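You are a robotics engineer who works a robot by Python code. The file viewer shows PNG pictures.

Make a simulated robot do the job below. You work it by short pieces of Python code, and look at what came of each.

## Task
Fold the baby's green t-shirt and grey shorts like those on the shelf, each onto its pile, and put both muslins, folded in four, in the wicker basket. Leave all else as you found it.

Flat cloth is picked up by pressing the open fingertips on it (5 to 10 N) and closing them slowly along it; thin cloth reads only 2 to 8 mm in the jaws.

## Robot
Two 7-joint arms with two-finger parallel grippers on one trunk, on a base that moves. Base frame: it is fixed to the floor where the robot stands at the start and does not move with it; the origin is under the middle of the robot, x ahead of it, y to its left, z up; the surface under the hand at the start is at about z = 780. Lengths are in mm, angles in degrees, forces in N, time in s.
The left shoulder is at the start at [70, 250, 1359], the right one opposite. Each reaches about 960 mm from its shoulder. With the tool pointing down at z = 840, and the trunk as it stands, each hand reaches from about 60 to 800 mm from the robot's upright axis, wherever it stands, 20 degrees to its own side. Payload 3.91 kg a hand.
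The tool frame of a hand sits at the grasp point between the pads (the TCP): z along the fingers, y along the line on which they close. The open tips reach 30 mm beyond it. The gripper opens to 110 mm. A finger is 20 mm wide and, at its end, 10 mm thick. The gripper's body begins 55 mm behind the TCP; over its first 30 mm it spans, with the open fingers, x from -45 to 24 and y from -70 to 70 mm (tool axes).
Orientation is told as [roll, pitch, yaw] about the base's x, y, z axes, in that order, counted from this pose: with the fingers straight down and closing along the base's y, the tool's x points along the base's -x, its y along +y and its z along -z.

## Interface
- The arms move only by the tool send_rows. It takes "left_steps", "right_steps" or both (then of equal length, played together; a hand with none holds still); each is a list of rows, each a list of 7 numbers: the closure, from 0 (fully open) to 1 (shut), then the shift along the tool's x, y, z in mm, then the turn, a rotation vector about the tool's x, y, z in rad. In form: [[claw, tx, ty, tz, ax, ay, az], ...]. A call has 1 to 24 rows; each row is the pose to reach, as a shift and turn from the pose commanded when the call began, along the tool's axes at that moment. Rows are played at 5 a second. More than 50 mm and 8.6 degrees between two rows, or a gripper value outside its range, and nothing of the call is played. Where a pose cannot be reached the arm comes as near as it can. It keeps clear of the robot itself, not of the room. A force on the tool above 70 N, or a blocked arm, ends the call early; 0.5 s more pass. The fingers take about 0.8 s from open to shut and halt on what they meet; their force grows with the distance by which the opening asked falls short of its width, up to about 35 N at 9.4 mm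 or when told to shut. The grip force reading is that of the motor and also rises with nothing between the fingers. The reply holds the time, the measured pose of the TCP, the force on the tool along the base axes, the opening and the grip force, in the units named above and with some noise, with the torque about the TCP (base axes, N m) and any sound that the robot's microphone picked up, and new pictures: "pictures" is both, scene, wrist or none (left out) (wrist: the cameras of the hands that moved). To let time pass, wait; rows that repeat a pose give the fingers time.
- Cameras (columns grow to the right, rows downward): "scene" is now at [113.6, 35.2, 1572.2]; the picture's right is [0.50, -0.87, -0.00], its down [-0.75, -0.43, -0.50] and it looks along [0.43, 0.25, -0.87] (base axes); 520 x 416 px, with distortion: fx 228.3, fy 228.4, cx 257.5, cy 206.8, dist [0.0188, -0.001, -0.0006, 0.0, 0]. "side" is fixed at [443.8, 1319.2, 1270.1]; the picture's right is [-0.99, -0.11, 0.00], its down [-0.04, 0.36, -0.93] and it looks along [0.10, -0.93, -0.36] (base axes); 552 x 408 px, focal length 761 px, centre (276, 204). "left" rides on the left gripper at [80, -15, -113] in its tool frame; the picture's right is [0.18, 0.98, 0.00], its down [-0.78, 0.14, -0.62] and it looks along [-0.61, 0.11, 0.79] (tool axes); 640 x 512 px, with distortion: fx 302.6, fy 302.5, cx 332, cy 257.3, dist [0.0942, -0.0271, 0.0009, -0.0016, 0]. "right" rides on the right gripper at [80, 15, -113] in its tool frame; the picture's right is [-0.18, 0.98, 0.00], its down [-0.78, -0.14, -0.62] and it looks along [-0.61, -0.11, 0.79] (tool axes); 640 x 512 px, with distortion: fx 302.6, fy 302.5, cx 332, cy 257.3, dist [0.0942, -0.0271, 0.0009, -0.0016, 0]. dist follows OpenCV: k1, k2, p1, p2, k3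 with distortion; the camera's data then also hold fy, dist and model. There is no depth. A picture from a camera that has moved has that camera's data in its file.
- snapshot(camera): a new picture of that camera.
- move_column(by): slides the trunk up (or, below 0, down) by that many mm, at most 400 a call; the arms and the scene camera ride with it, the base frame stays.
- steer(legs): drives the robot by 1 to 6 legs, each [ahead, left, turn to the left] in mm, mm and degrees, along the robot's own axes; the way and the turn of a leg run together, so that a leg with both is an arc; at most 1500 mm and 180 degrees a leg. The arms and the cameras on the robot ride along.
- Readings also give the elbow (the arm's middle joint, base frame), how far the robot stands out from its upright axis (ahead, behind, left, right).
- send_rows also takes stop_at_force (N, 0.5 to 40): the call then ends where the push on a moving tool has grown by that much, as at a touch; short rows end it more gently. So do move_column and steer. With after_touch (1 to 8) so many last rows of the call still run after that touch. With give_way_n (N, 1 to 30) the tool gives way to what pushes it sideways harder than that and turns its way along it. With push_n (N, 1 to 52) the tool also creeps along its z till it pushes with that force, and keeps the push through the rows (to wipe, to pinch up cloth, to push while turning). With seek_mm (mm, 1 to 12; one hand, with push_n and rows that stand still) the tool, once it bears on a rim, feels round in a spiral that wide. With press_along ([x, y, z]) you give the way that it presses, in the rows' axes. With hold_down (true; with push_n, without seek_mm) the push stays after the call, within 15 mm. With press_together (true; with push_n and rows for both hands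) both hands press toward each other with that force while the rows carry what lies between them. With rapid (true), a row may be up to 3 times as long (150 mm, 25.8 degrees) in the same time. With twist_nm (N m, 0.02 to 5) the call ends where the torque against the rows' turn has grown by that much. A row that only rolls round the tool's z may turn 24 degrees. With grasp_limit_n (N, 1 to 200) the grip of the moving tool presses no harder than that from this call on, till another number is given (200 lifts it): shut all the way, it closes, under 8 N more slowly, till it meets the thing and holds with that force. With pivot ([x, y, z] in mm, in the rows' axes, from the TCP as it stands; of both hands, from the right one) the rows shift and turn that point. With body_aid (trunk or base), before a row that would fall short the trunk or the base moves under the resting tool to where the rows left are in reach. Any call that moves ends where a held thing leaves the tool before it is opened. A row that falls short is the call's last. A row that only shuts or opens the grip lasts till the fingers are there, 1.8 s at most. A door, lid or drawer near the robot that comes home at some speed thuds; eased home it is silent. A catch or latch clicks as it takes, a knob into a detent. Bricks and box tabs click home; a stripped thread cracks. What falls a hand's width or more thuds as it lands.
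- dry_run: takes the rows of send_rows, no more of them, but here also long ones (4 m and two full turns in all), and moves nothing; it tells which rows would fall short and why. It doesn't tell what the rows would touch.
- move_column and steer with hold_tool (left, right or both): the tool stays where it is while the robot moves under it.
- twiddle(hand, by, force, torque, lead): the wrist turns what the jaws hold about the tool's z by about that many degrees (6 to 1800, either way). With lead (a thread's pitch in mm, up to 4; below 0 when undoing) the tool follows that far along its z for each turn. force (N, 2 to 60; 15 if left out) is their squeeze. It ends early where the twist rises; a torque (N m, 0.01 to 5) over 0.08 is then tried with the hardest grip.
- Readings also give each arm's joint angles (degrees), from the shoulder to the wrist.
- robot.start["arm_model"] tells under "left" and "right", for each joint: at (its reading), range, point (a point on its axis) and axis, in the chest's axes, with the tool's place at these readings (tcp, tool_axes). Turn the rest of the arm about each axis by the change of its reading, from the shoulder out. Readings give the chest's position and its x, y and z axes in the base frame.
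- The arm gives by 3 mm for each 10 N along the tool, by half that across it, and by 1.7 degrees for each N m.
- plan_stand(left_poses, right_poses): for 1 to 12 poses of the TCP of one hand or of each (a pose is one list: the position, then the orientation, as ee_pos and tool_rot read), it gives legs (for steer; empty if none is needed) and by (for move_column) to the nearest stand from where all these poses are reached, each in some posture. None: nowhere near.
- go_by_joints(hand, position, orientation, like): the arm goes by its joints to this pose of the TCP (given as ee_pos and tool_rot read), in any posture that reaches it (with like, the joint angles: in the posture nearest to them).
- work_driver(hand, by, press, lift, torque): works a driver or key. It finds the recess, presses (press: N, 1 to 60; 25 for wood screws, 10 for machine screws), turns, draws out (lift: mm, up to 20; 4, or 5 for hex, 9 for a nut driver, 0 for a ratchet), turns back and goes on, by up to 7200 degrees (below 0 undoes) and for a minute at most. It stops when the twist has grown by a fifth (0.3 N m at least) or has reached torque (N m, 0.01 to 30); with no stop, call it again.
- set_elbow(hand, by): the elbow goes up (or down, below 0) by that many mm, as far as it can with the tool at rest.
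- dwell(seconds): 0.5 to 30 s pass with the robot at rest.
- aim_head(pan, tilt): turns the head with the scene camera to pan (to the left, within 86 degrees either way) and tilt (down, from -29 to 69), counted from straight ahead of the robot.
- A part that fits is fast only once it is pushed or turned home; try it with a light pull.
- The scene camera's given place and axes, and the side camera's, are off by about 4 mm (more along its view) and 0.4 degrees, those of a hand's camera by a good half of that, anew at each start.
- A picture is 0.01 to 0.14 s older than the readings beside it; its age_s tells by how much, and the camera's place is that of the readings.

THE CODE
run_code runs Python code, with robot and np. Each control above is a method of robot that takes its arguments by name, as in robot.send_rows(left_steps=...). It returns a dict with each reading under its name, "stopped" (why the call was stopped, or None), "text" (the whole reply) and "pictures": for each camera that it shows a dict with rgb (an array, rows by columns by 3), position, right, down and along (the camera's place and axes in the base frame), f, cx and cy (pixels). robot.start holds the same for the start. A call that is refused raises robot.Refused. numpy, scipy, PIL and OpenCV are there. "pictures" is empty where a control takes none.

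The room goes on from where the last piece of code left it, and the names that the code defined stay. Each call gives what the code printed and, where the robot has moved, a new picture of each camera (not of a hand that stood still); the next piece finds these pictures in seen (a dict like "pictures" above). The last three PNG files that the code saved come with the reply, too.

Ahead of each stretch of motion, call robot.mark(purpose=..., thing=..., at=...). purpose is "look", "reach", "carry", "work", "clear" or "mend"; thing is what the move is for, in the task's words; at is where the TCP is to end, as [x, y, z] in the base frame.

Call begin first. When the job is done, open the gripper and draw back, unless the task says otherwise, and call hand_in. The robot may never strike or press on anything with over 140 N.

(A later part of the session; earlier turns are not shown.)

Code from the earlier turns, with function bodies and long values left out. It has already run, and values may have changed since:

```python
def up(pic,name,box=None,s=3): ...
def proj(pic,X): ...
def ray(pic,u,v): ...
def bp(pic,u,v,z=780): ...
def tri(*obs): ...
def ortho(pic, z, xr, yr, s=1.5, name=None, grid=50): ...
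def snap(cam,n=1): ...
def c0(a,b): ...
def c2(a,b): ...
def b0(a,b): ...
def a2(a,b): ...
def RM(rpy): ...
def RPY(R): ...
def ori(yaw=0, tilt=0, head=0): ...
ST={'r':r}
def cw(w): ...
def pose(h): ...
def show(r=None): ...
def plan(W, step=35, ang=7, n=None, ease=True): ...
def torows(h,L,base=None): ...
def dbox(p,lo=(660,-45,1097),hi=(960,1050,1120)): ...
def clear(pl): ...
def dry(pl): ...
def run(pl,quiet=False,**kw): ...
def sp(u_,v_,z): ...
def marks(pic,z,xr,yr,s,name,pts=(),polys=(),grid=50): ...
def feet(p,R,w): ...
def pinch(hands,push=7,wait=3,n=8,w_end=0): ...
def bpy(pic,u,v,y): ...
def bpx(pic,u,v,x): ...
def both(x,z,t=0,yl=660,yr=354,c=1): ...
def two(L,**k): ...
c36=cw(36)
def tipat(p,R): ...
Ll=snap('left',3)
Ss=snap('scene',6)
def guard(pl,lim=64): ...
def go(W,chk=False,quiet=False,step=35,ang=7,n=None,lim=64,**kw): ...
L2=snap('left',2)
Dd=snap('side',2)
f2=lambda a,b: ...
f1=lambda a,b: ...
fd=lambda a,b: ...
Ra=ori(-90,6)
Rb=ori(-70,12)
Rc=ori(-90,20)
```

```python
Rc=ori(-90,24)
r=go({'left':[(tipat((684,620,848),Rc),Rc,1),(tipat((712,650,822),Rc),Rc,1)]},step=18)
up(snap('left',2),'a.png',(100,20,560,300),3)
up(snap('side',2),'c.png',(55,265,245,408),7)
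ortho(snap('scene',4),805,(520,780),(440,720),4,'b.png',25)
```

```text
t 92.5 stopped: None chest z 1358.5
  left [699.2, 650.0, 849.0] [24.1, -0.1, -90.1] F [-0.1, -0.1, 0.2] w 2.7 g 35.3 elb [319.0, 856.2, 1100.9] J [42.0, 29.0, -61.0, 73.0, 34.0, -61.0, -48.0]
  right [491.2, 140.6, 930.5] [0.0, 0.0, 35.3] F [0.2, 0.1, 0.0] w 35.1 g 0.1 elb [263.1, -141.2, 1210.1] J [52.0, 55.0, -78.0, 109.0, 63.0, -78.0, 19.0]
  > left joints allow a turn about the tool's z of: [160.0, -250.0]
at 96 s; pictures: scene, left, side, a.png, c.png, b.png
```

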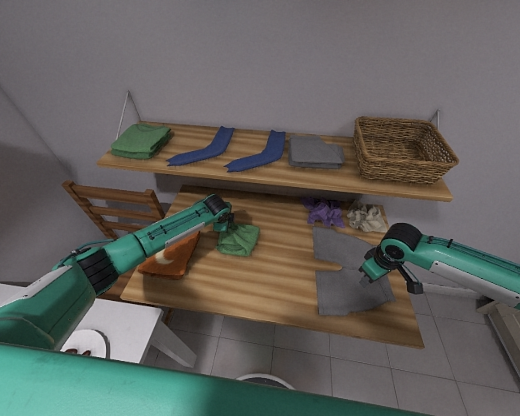

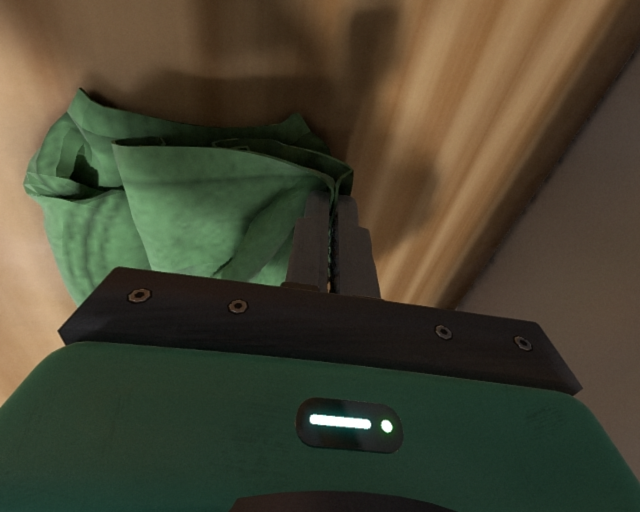

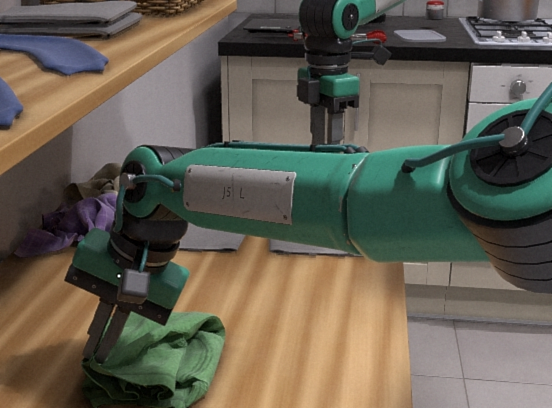

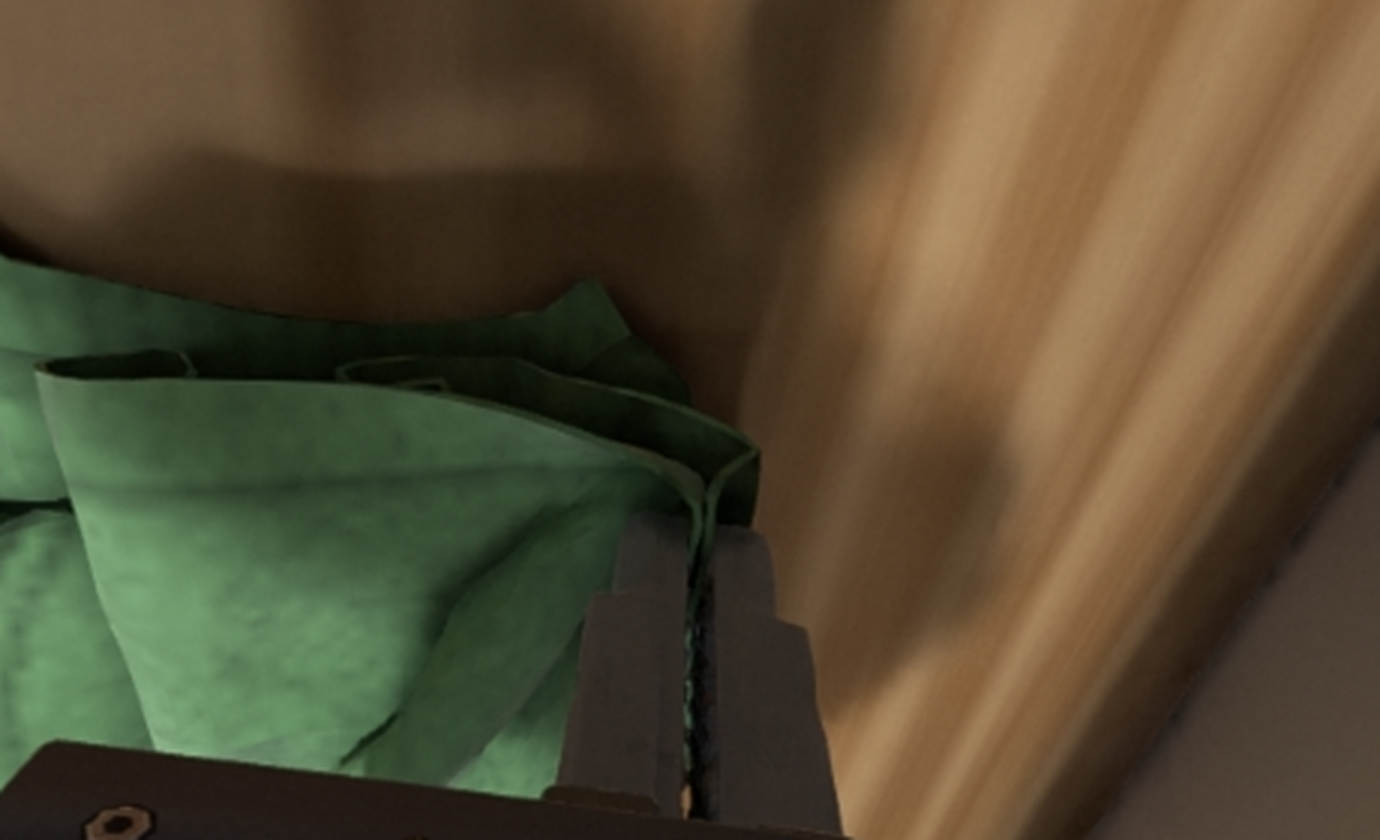

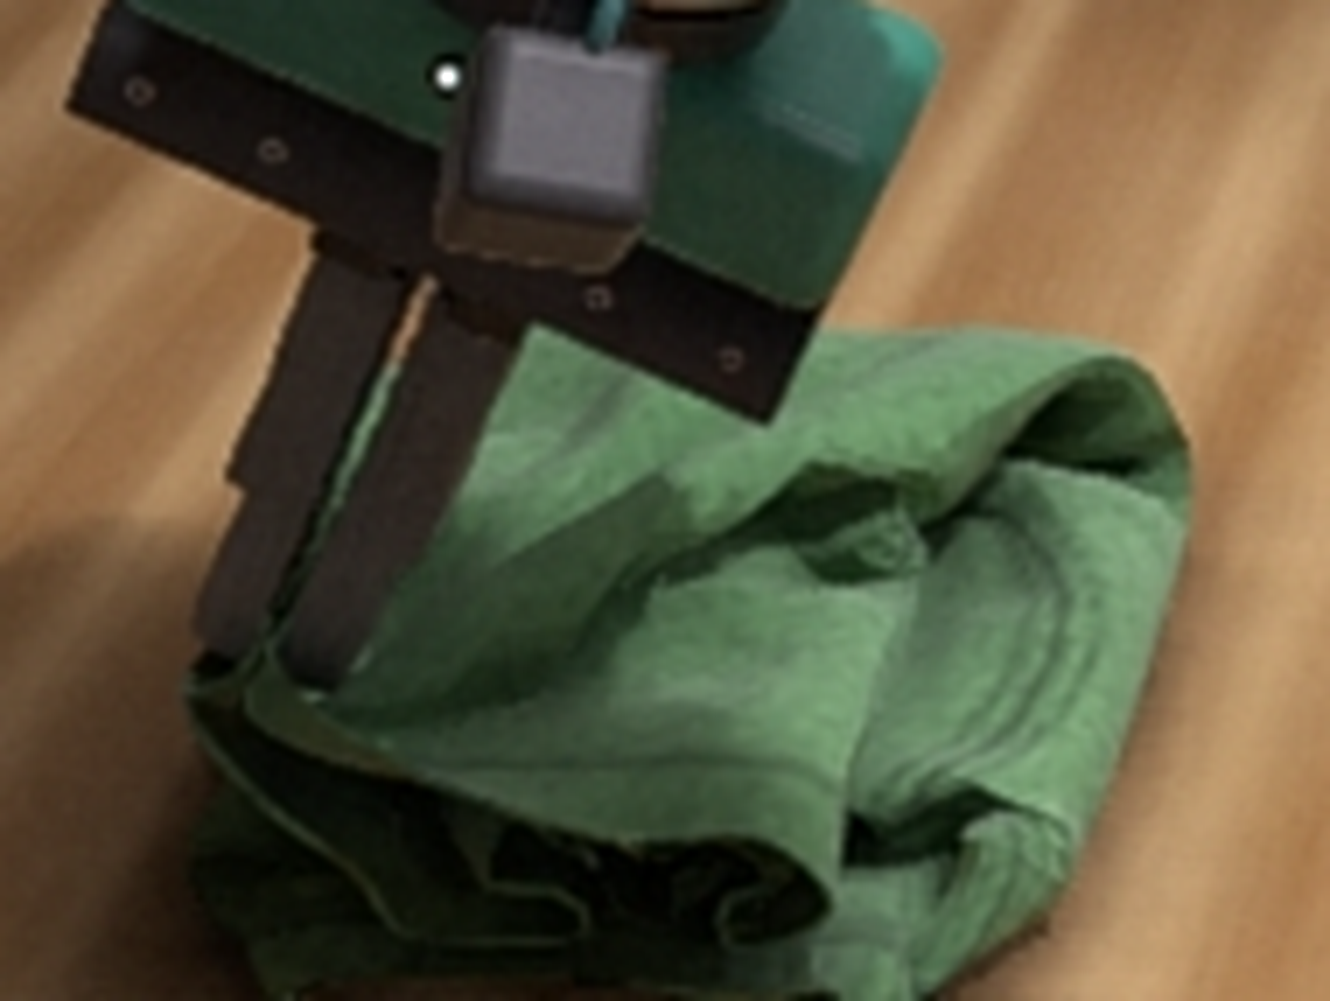

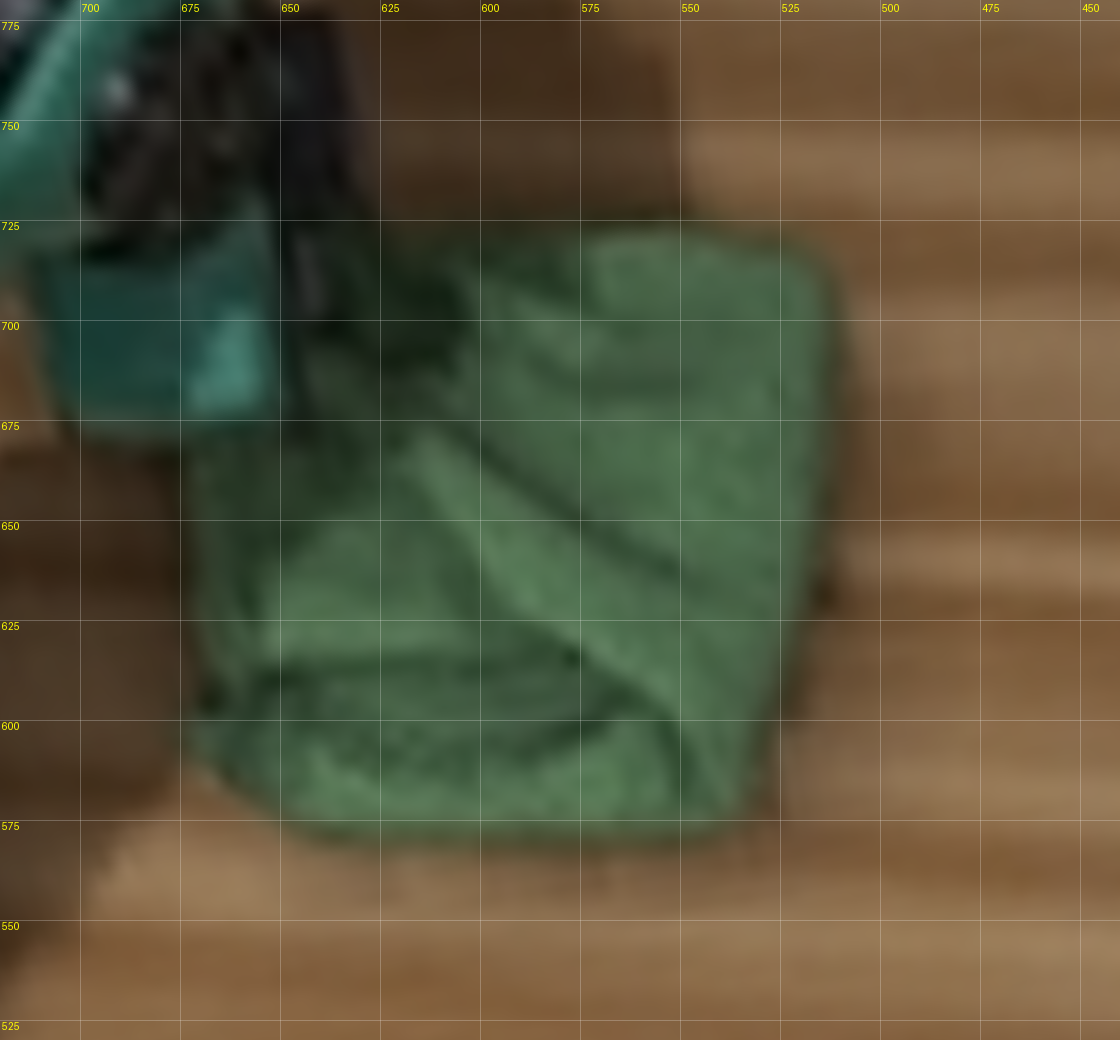

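```python
Ra=ori(-80,26); Rb=ori(-60,24)
robot.mark(purpose="mend",thing="green t-shirt",at=[605,490,965])
r=go({'left':[(tipat((668,610,862),Ra),Ra,1),(tipat((635,545,915),Ra),Ra,1),(tipat((615,480,945),Rb),Rb,1)]},step=22,chk=True)
up(snap('left',2),'a.png',(60,0,600,300),2.6)
up(snap('side',2),'c.png',(55,180,285,408),5)
up(snap('scene',4),'b.png',(195,200,295,275),12)
```

```text
left rows 12 wrist-shelf 84 cam-shelf 131 body-shelf 24 | min z cam 951 body 876 tips 823
every row is in reach
t 98.5 stopped: None chest z 1359.4
  left [603.1, 478.9, 972.5] [21.1, -11.3, -62.3] F [-0.1, 0.4, -0.3] w 2.5 g 34.7 elb [323.1, 780.9, 1067.0] J [39.0, 17.0, -56.0, 98.0, 22.0, -92.0, -4.0]
  right [491.2, 140.1, 930.4] [0.1, 0.0, 35.3] F [0.2, 0.1, 0.5] w 35.1 g 0.2 elb [263.0, -139.9, 1211.0] J [52.0, 55.0, -79.0, 109.0, 63.0, -78.0, 19.0]
  > left joints allow a turn about the tool's z of: [220.0, -130.0]
at 100 s; pictures: scene, left, side, a.png, c.png, b.png
```

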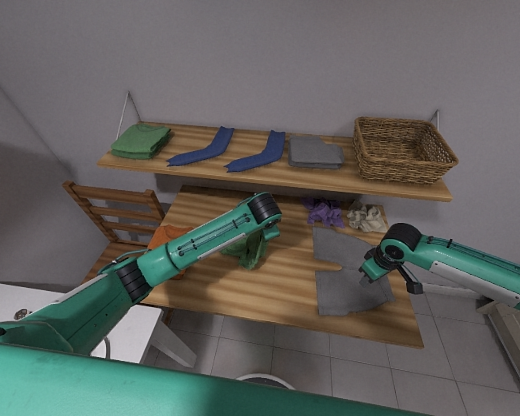

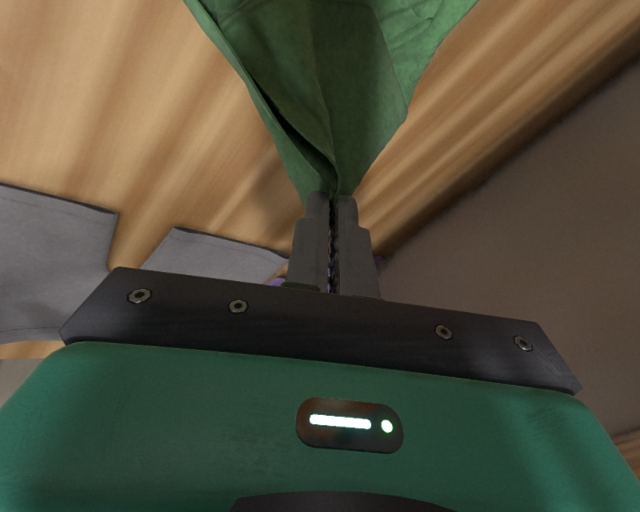

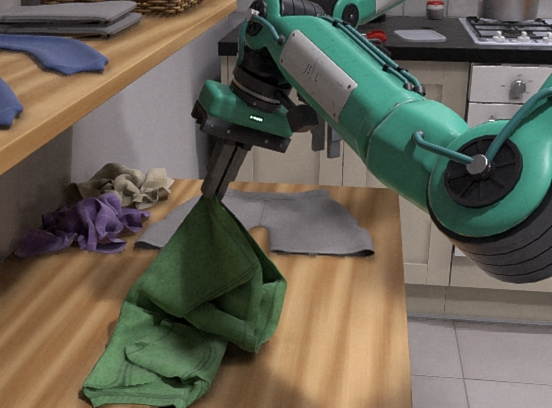

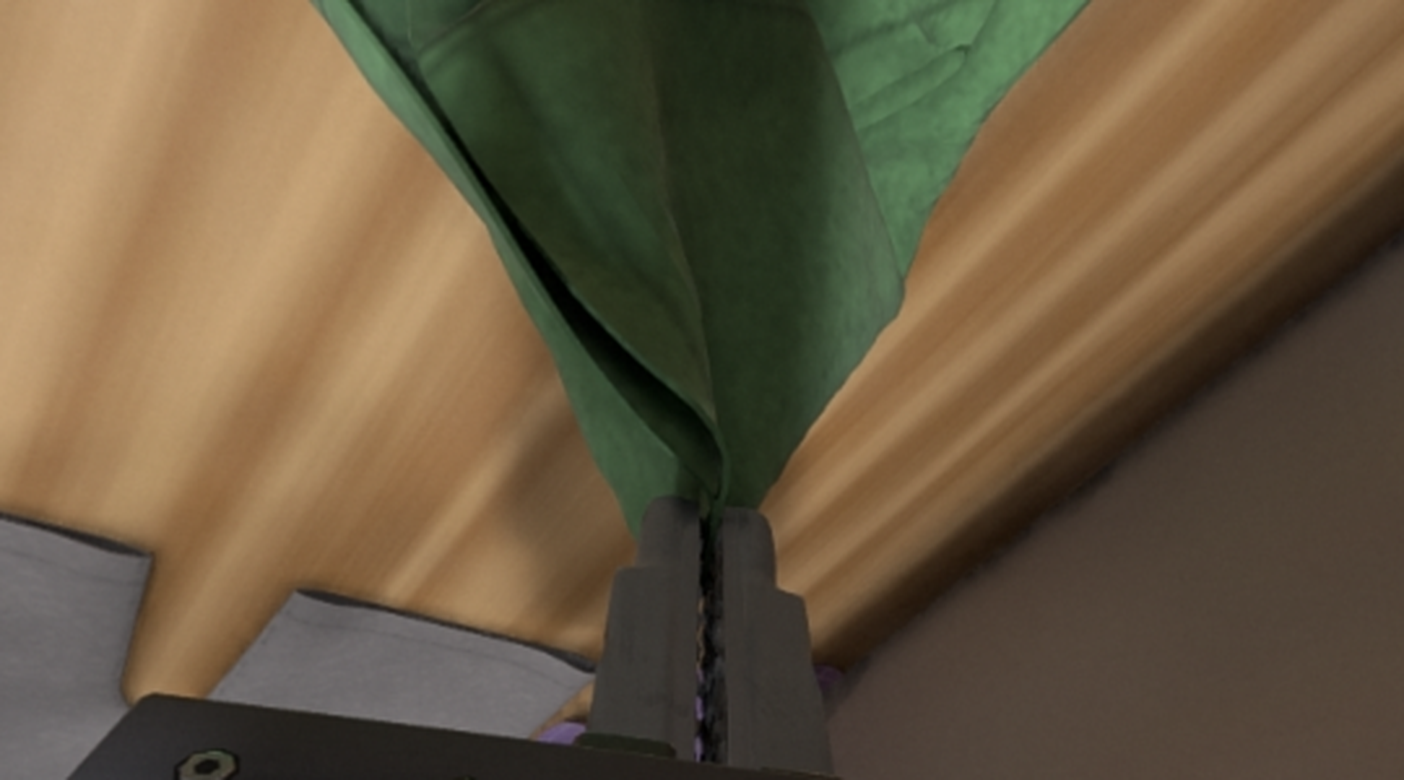

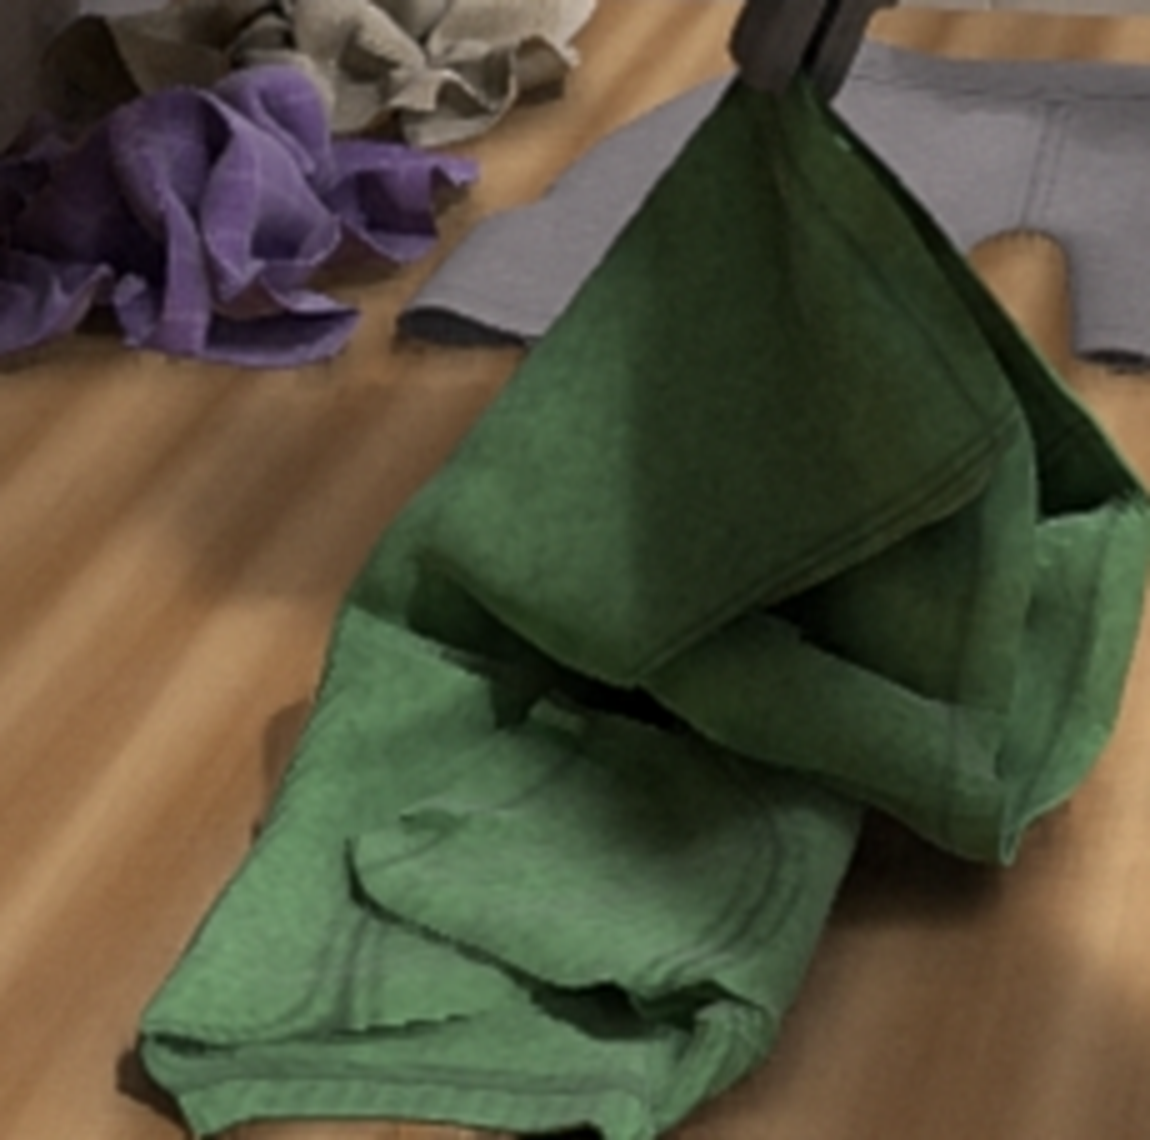

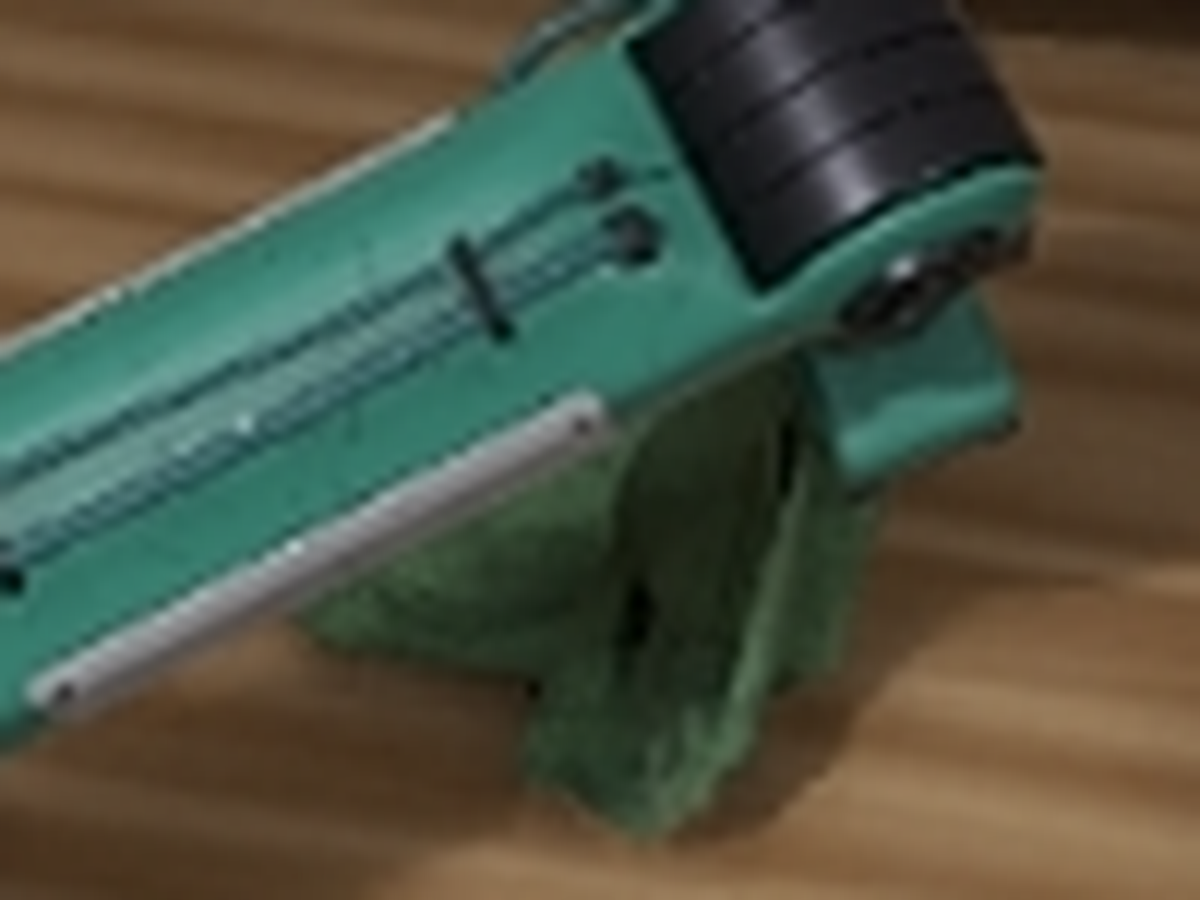

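```python
Ra=ori(-45,24,-15); Rb=ori(-35,18,-15)
r=go({'left':[(tipat((645,415,885),Ra),Ra,1),(tipat((678,360,825),Ra),Ra,1),(tipat((688,338,800),Rb),Rb,1)]},step=20,chk=True)
up(snap('left',2),'a.png',(60,0,640,300),2.4)
up(snap('side',2),'c.png',(55,220,315,408),5)
```

```text
left rows 12 wrist-shelf 94 cam-shelf 157 body-shelf 19 | min z cam 911 body 866 tips 796
every row is in reach
t 102.9 stopped: None chest z 1359.5
  left [679.8, 339.8, 829.6] [6.2, -17.1, -36.2] F [-0.4, 0.2, 0.1] w 2.5 g 35.0 elb [343.1, 596.0, 1077.9] J [42.0, -10.0, -51.0, 46.0, 18.0, -66.0, 9.0]
  right [491.0, 140.5, 930.6] [0.0, 0.0, 35.3] F [0.4, 0.1, 0.4] w 35.1 g 0.0 elb [263.0, -139.9, 1211.0] J [52.0, 55.0, -79.0, 109.0, 62.0, -78.0, 19.0]
  > left joints allow a turn about the tool's z of: [200.0, -70.0]
at 103 s; pictures: scene, left, side, a.png, c.png
```

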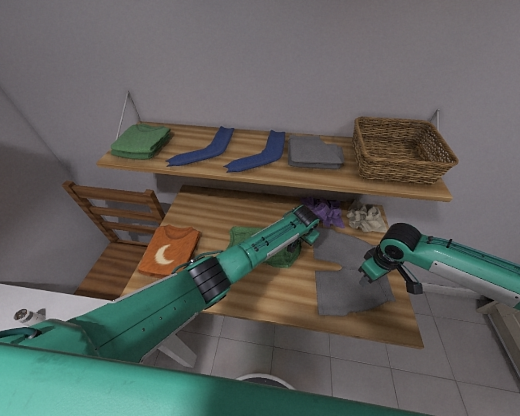

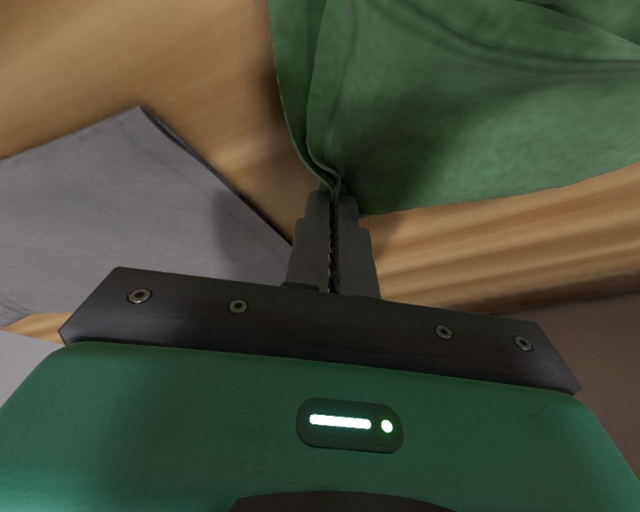

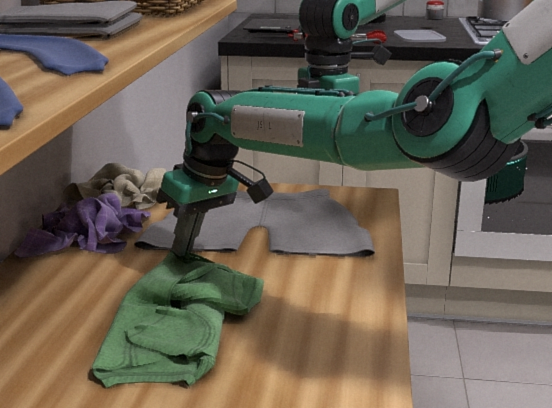

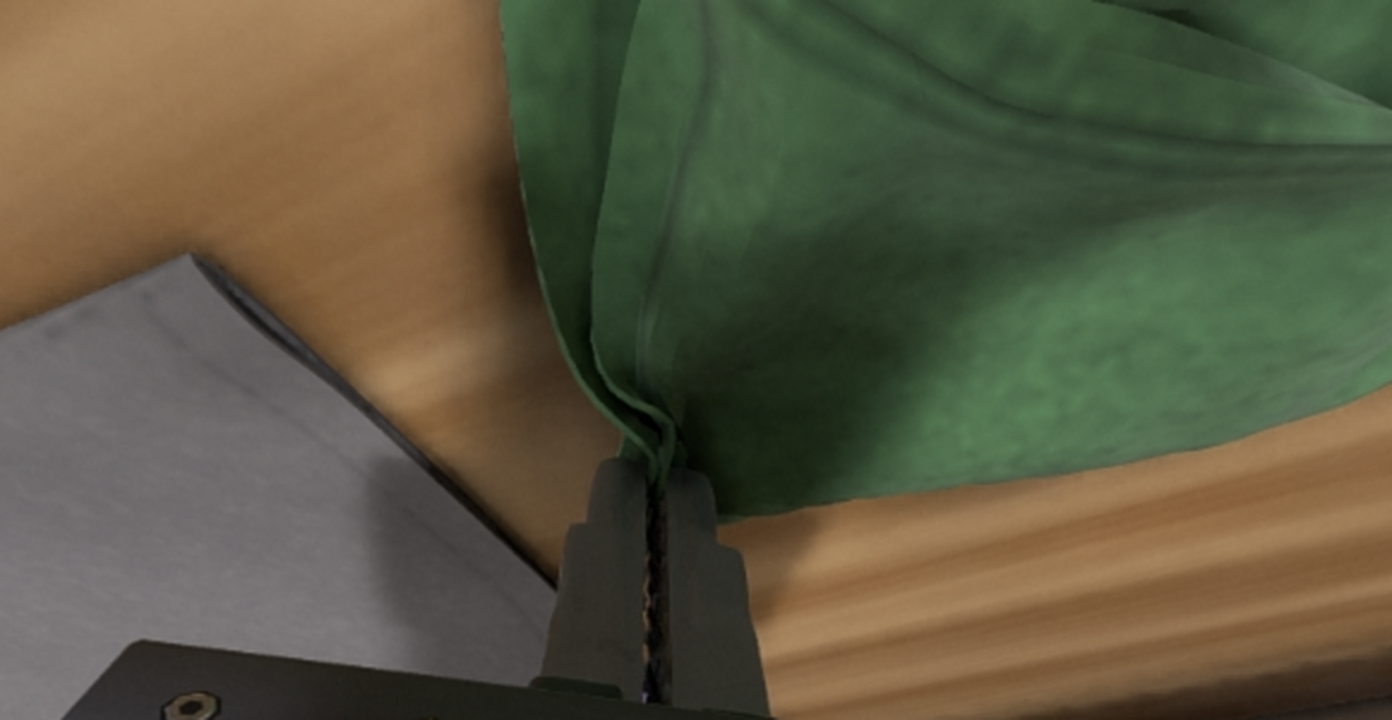

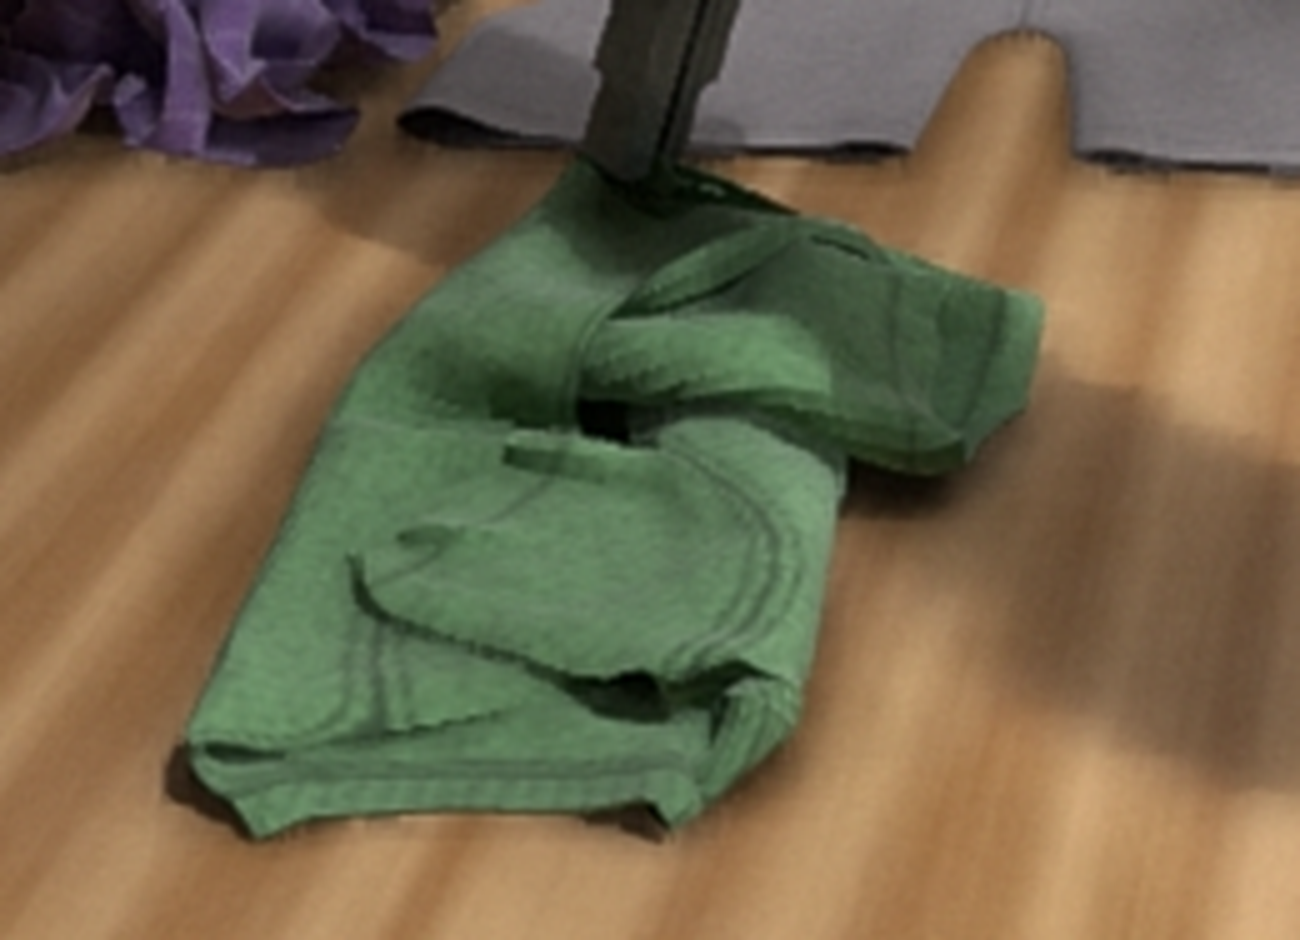

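```python
go({'left':[(None,None,cw(24))]},n=2,quiet=True)
Ra=ori(-45,24,-15); Rb=ori(-70,16,-30)
robot.mark(purpose="mend",thing="green t-shirt",at=[520,360,900])
r=go({'left':[(tipat((672,345,838),Ra),Ra,cw(24)),((610,520,895),Rb,cw(40)),((575,640,905),ori(-90,12,-40),cw(50))],
      'right':[((492,150,928),ori(38),c36),((500,230,922),ori(60),c36),((520,330,915),ori(80),c36)]},step=40)
Ss=snap('scene',5); Rr=snap('right',2); Ll=snap('left',2); Dd=snap('side',2)
ortho(Ss,795,(480,780),(300,680),3.4,'a.png',25)
ortho(Rr,795,(480,780),(300,680),3.4,'b.png',25)
ortho(Ll,795,(480,780),(300,680),3.4,'c.png',25)
```

```text
t 107.5 stopped: None chest z 1359.3
  left [575.5, 641.2, 905.0] [9.5, -7.9, -90.8] F [0.0, -0.1, 0.1] w 48.3 g 0.2 elb [265.0, 914.1, 1102.2] J [35.0, 39.0, -53.0, 97.0, 49.0, -78.0, -46.0]
  right [520.5, 330.8, 914.7] [0.1, 0.2, 79.6] F [0.3, 0.4, 0.0] w 35.1 g 0.1 elb [372.0, -4.3, 1169.1] J [58.0, 30.0, -86.0, 98.0, 60.0, -82.0, -10.0]
  > left joints allow a turn about the tool's z of: [140.0, -260.0]
  > right joints allow a turn about the tool's z of: [230.0, -170.0]
at 108 s; pictures: scene, right, left, side, a.png, b.png, c.png
```

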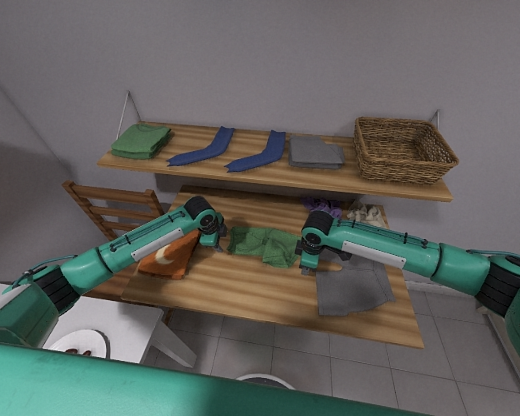

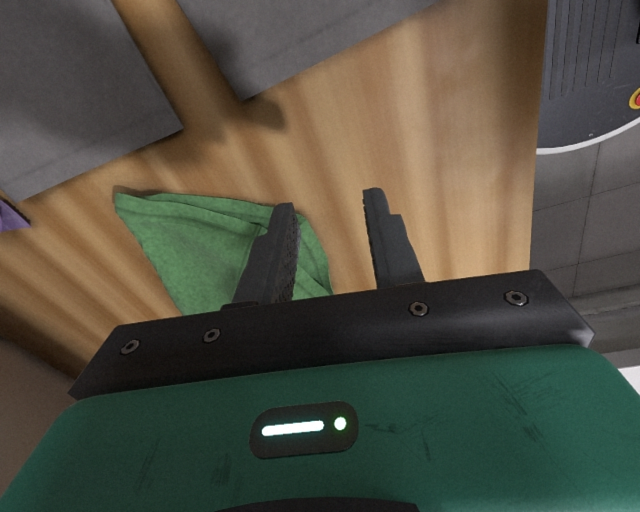

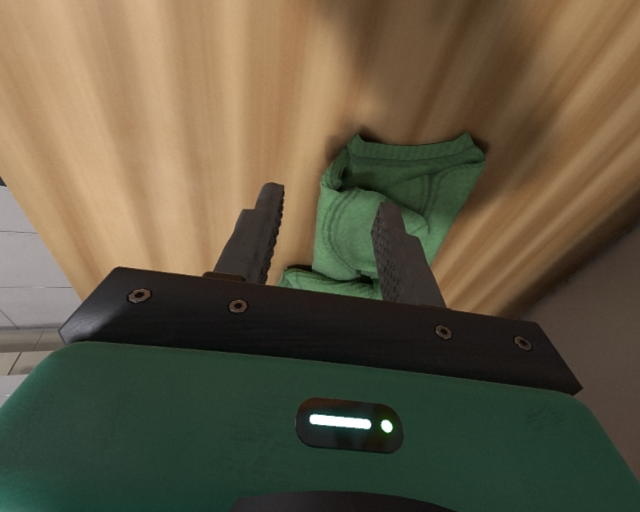

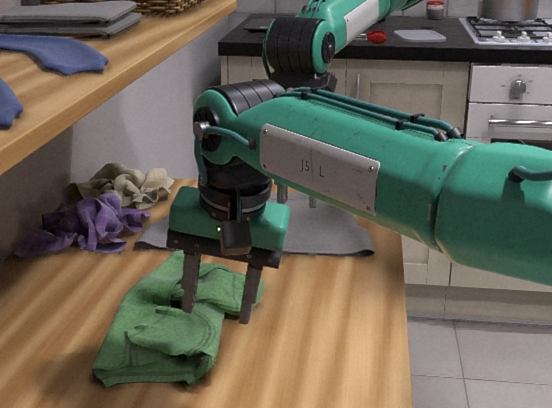

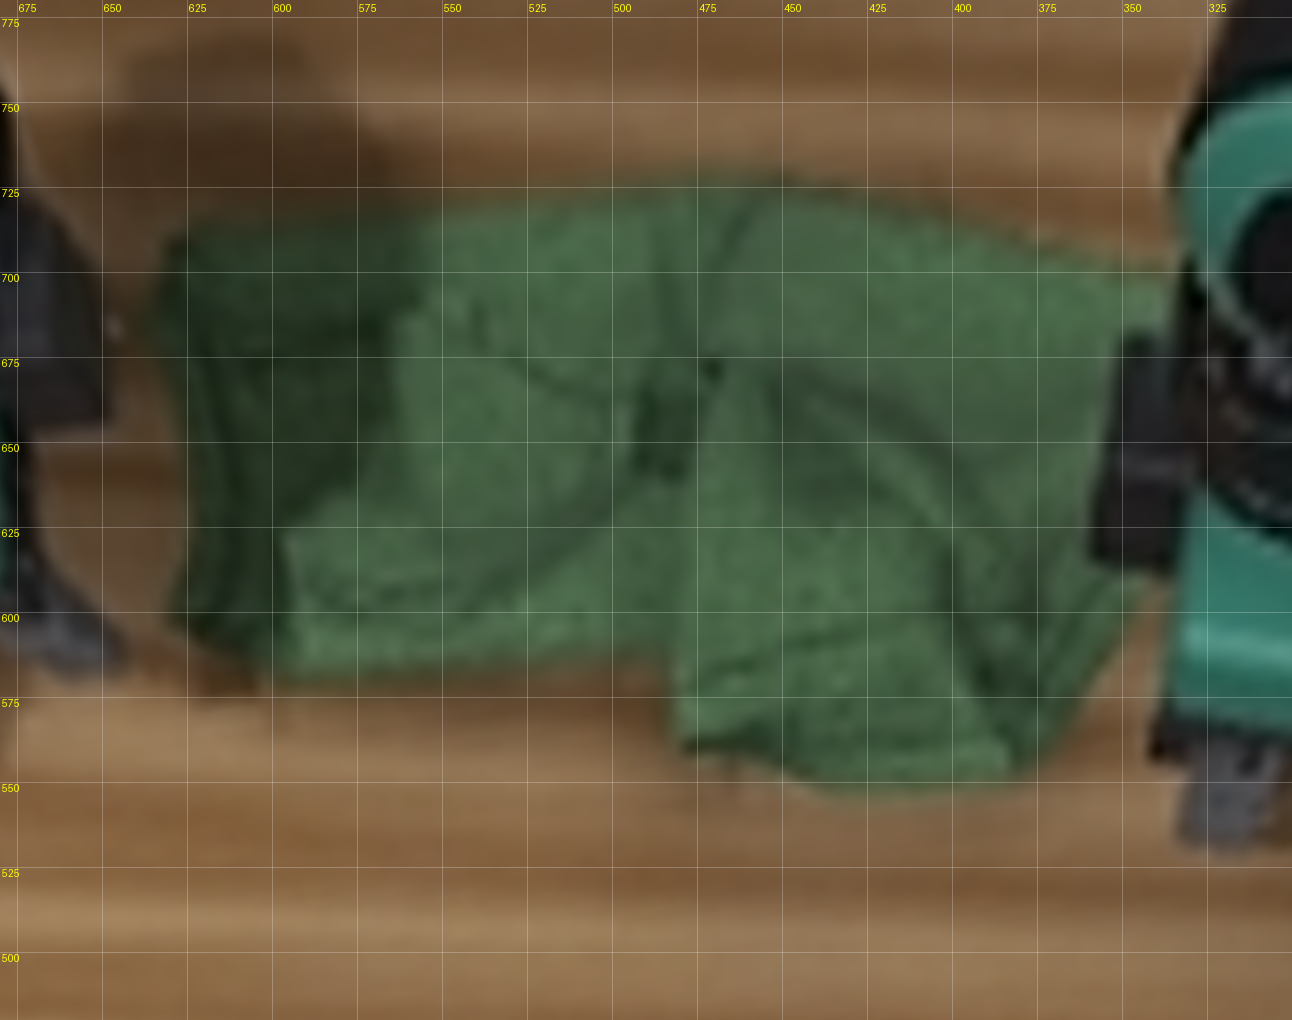

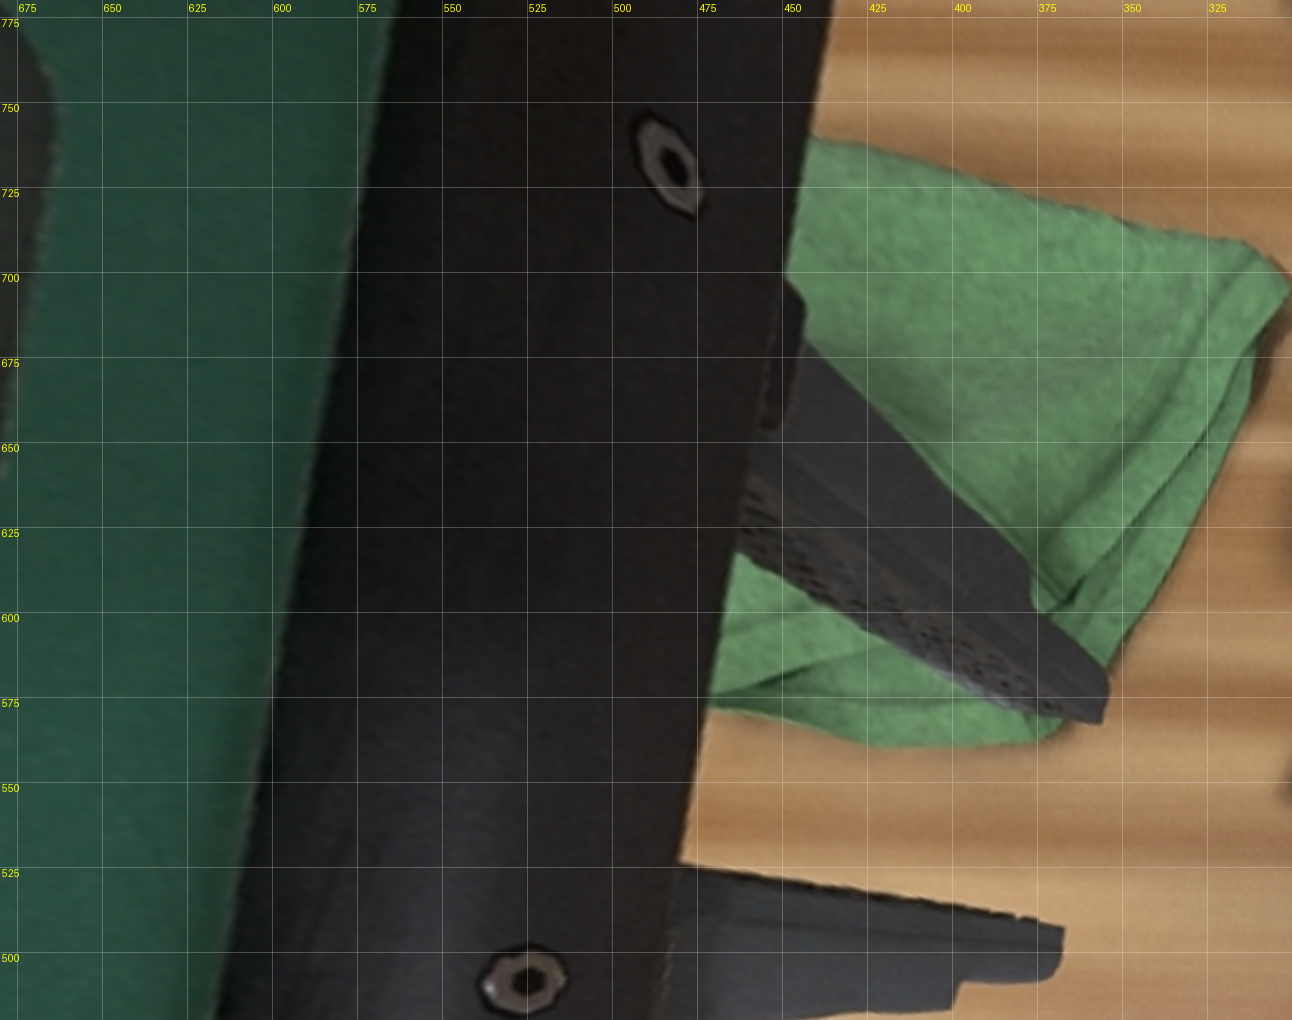

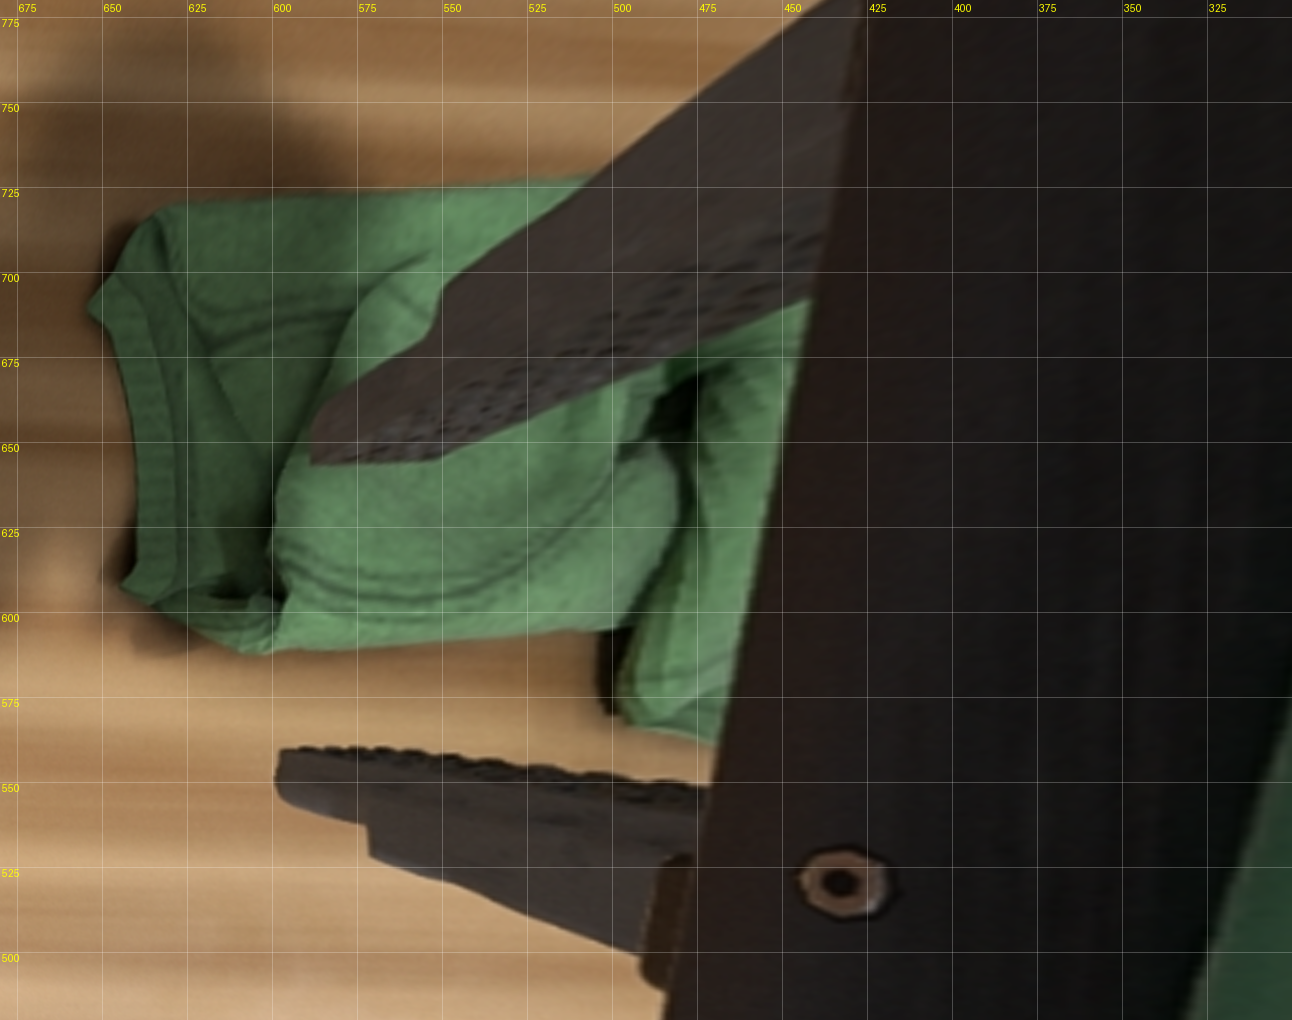

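```python
robot.mark(purpose="mend",thing="green t-shirt",at=[606,608,850])
r=robot.steer(legs=[[0,62,0]]); ST['r']=r; print(r['robot x, y, heading'],r['stopped'])
c50=cw(50)
r=go({'left':[((520,770,925),ori(-90,6,-70),c50),((440,800,935),ori(-90,6,-90),c50)],
      'right':[((560,500,905),ori(40,8,30),c50),((603,606,852),ori(0,8,30),c50)]},step=40,chk=True)
Rr=snap('right',2)
marks(Rr,792,(520,760),(480,720),4,'a.png',polys=feet(*pose('right'),50),grid=25)
up(Rr,'b.png',(100,40,560,320),3)
```

```text
[1.6, 483.8, 0.1] None
left rows 13 wrist-shelf 117 cam-shelf 152 body-shelf 68 | min z cam 1004 body 946 tips 870
right rows 13 wrist-shelf 98 cam-shelf 184 body-shelf 73 | min z cam 955 body 899 tips 819
every row is in reach
t 112.6 stopped: None chest z 1359.4
  left [439.9, 798.6, 935.5] [0.2, -5.9, -90.0] F [0.0, -0.2, 0.1] w 48.3 g 0.0 elb [173.0, 1074.0, 1167.0] J [25.0, 59.0, -49.0, 116.0, 60.0, -81.0, -43.0]
  right [602.8, 603.0, 851.9] [4.3, -6.9, -0.1] F [0.0, 0.3, 0.0] w 49.1 g 0.0 elb [372.8, 282.9, 1100.9] J [49.0, -4.0, -73.0, 58.0, 41.0, -76.0, 59.0]
  > left joints allow a turn about the tool's z of: [130.0, -250.0]
  > right joints allow a turn about the tool's z of: [120.0, -240.0]
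at 113 s; pictures: scene, right, left, side, a.png, b.png
```

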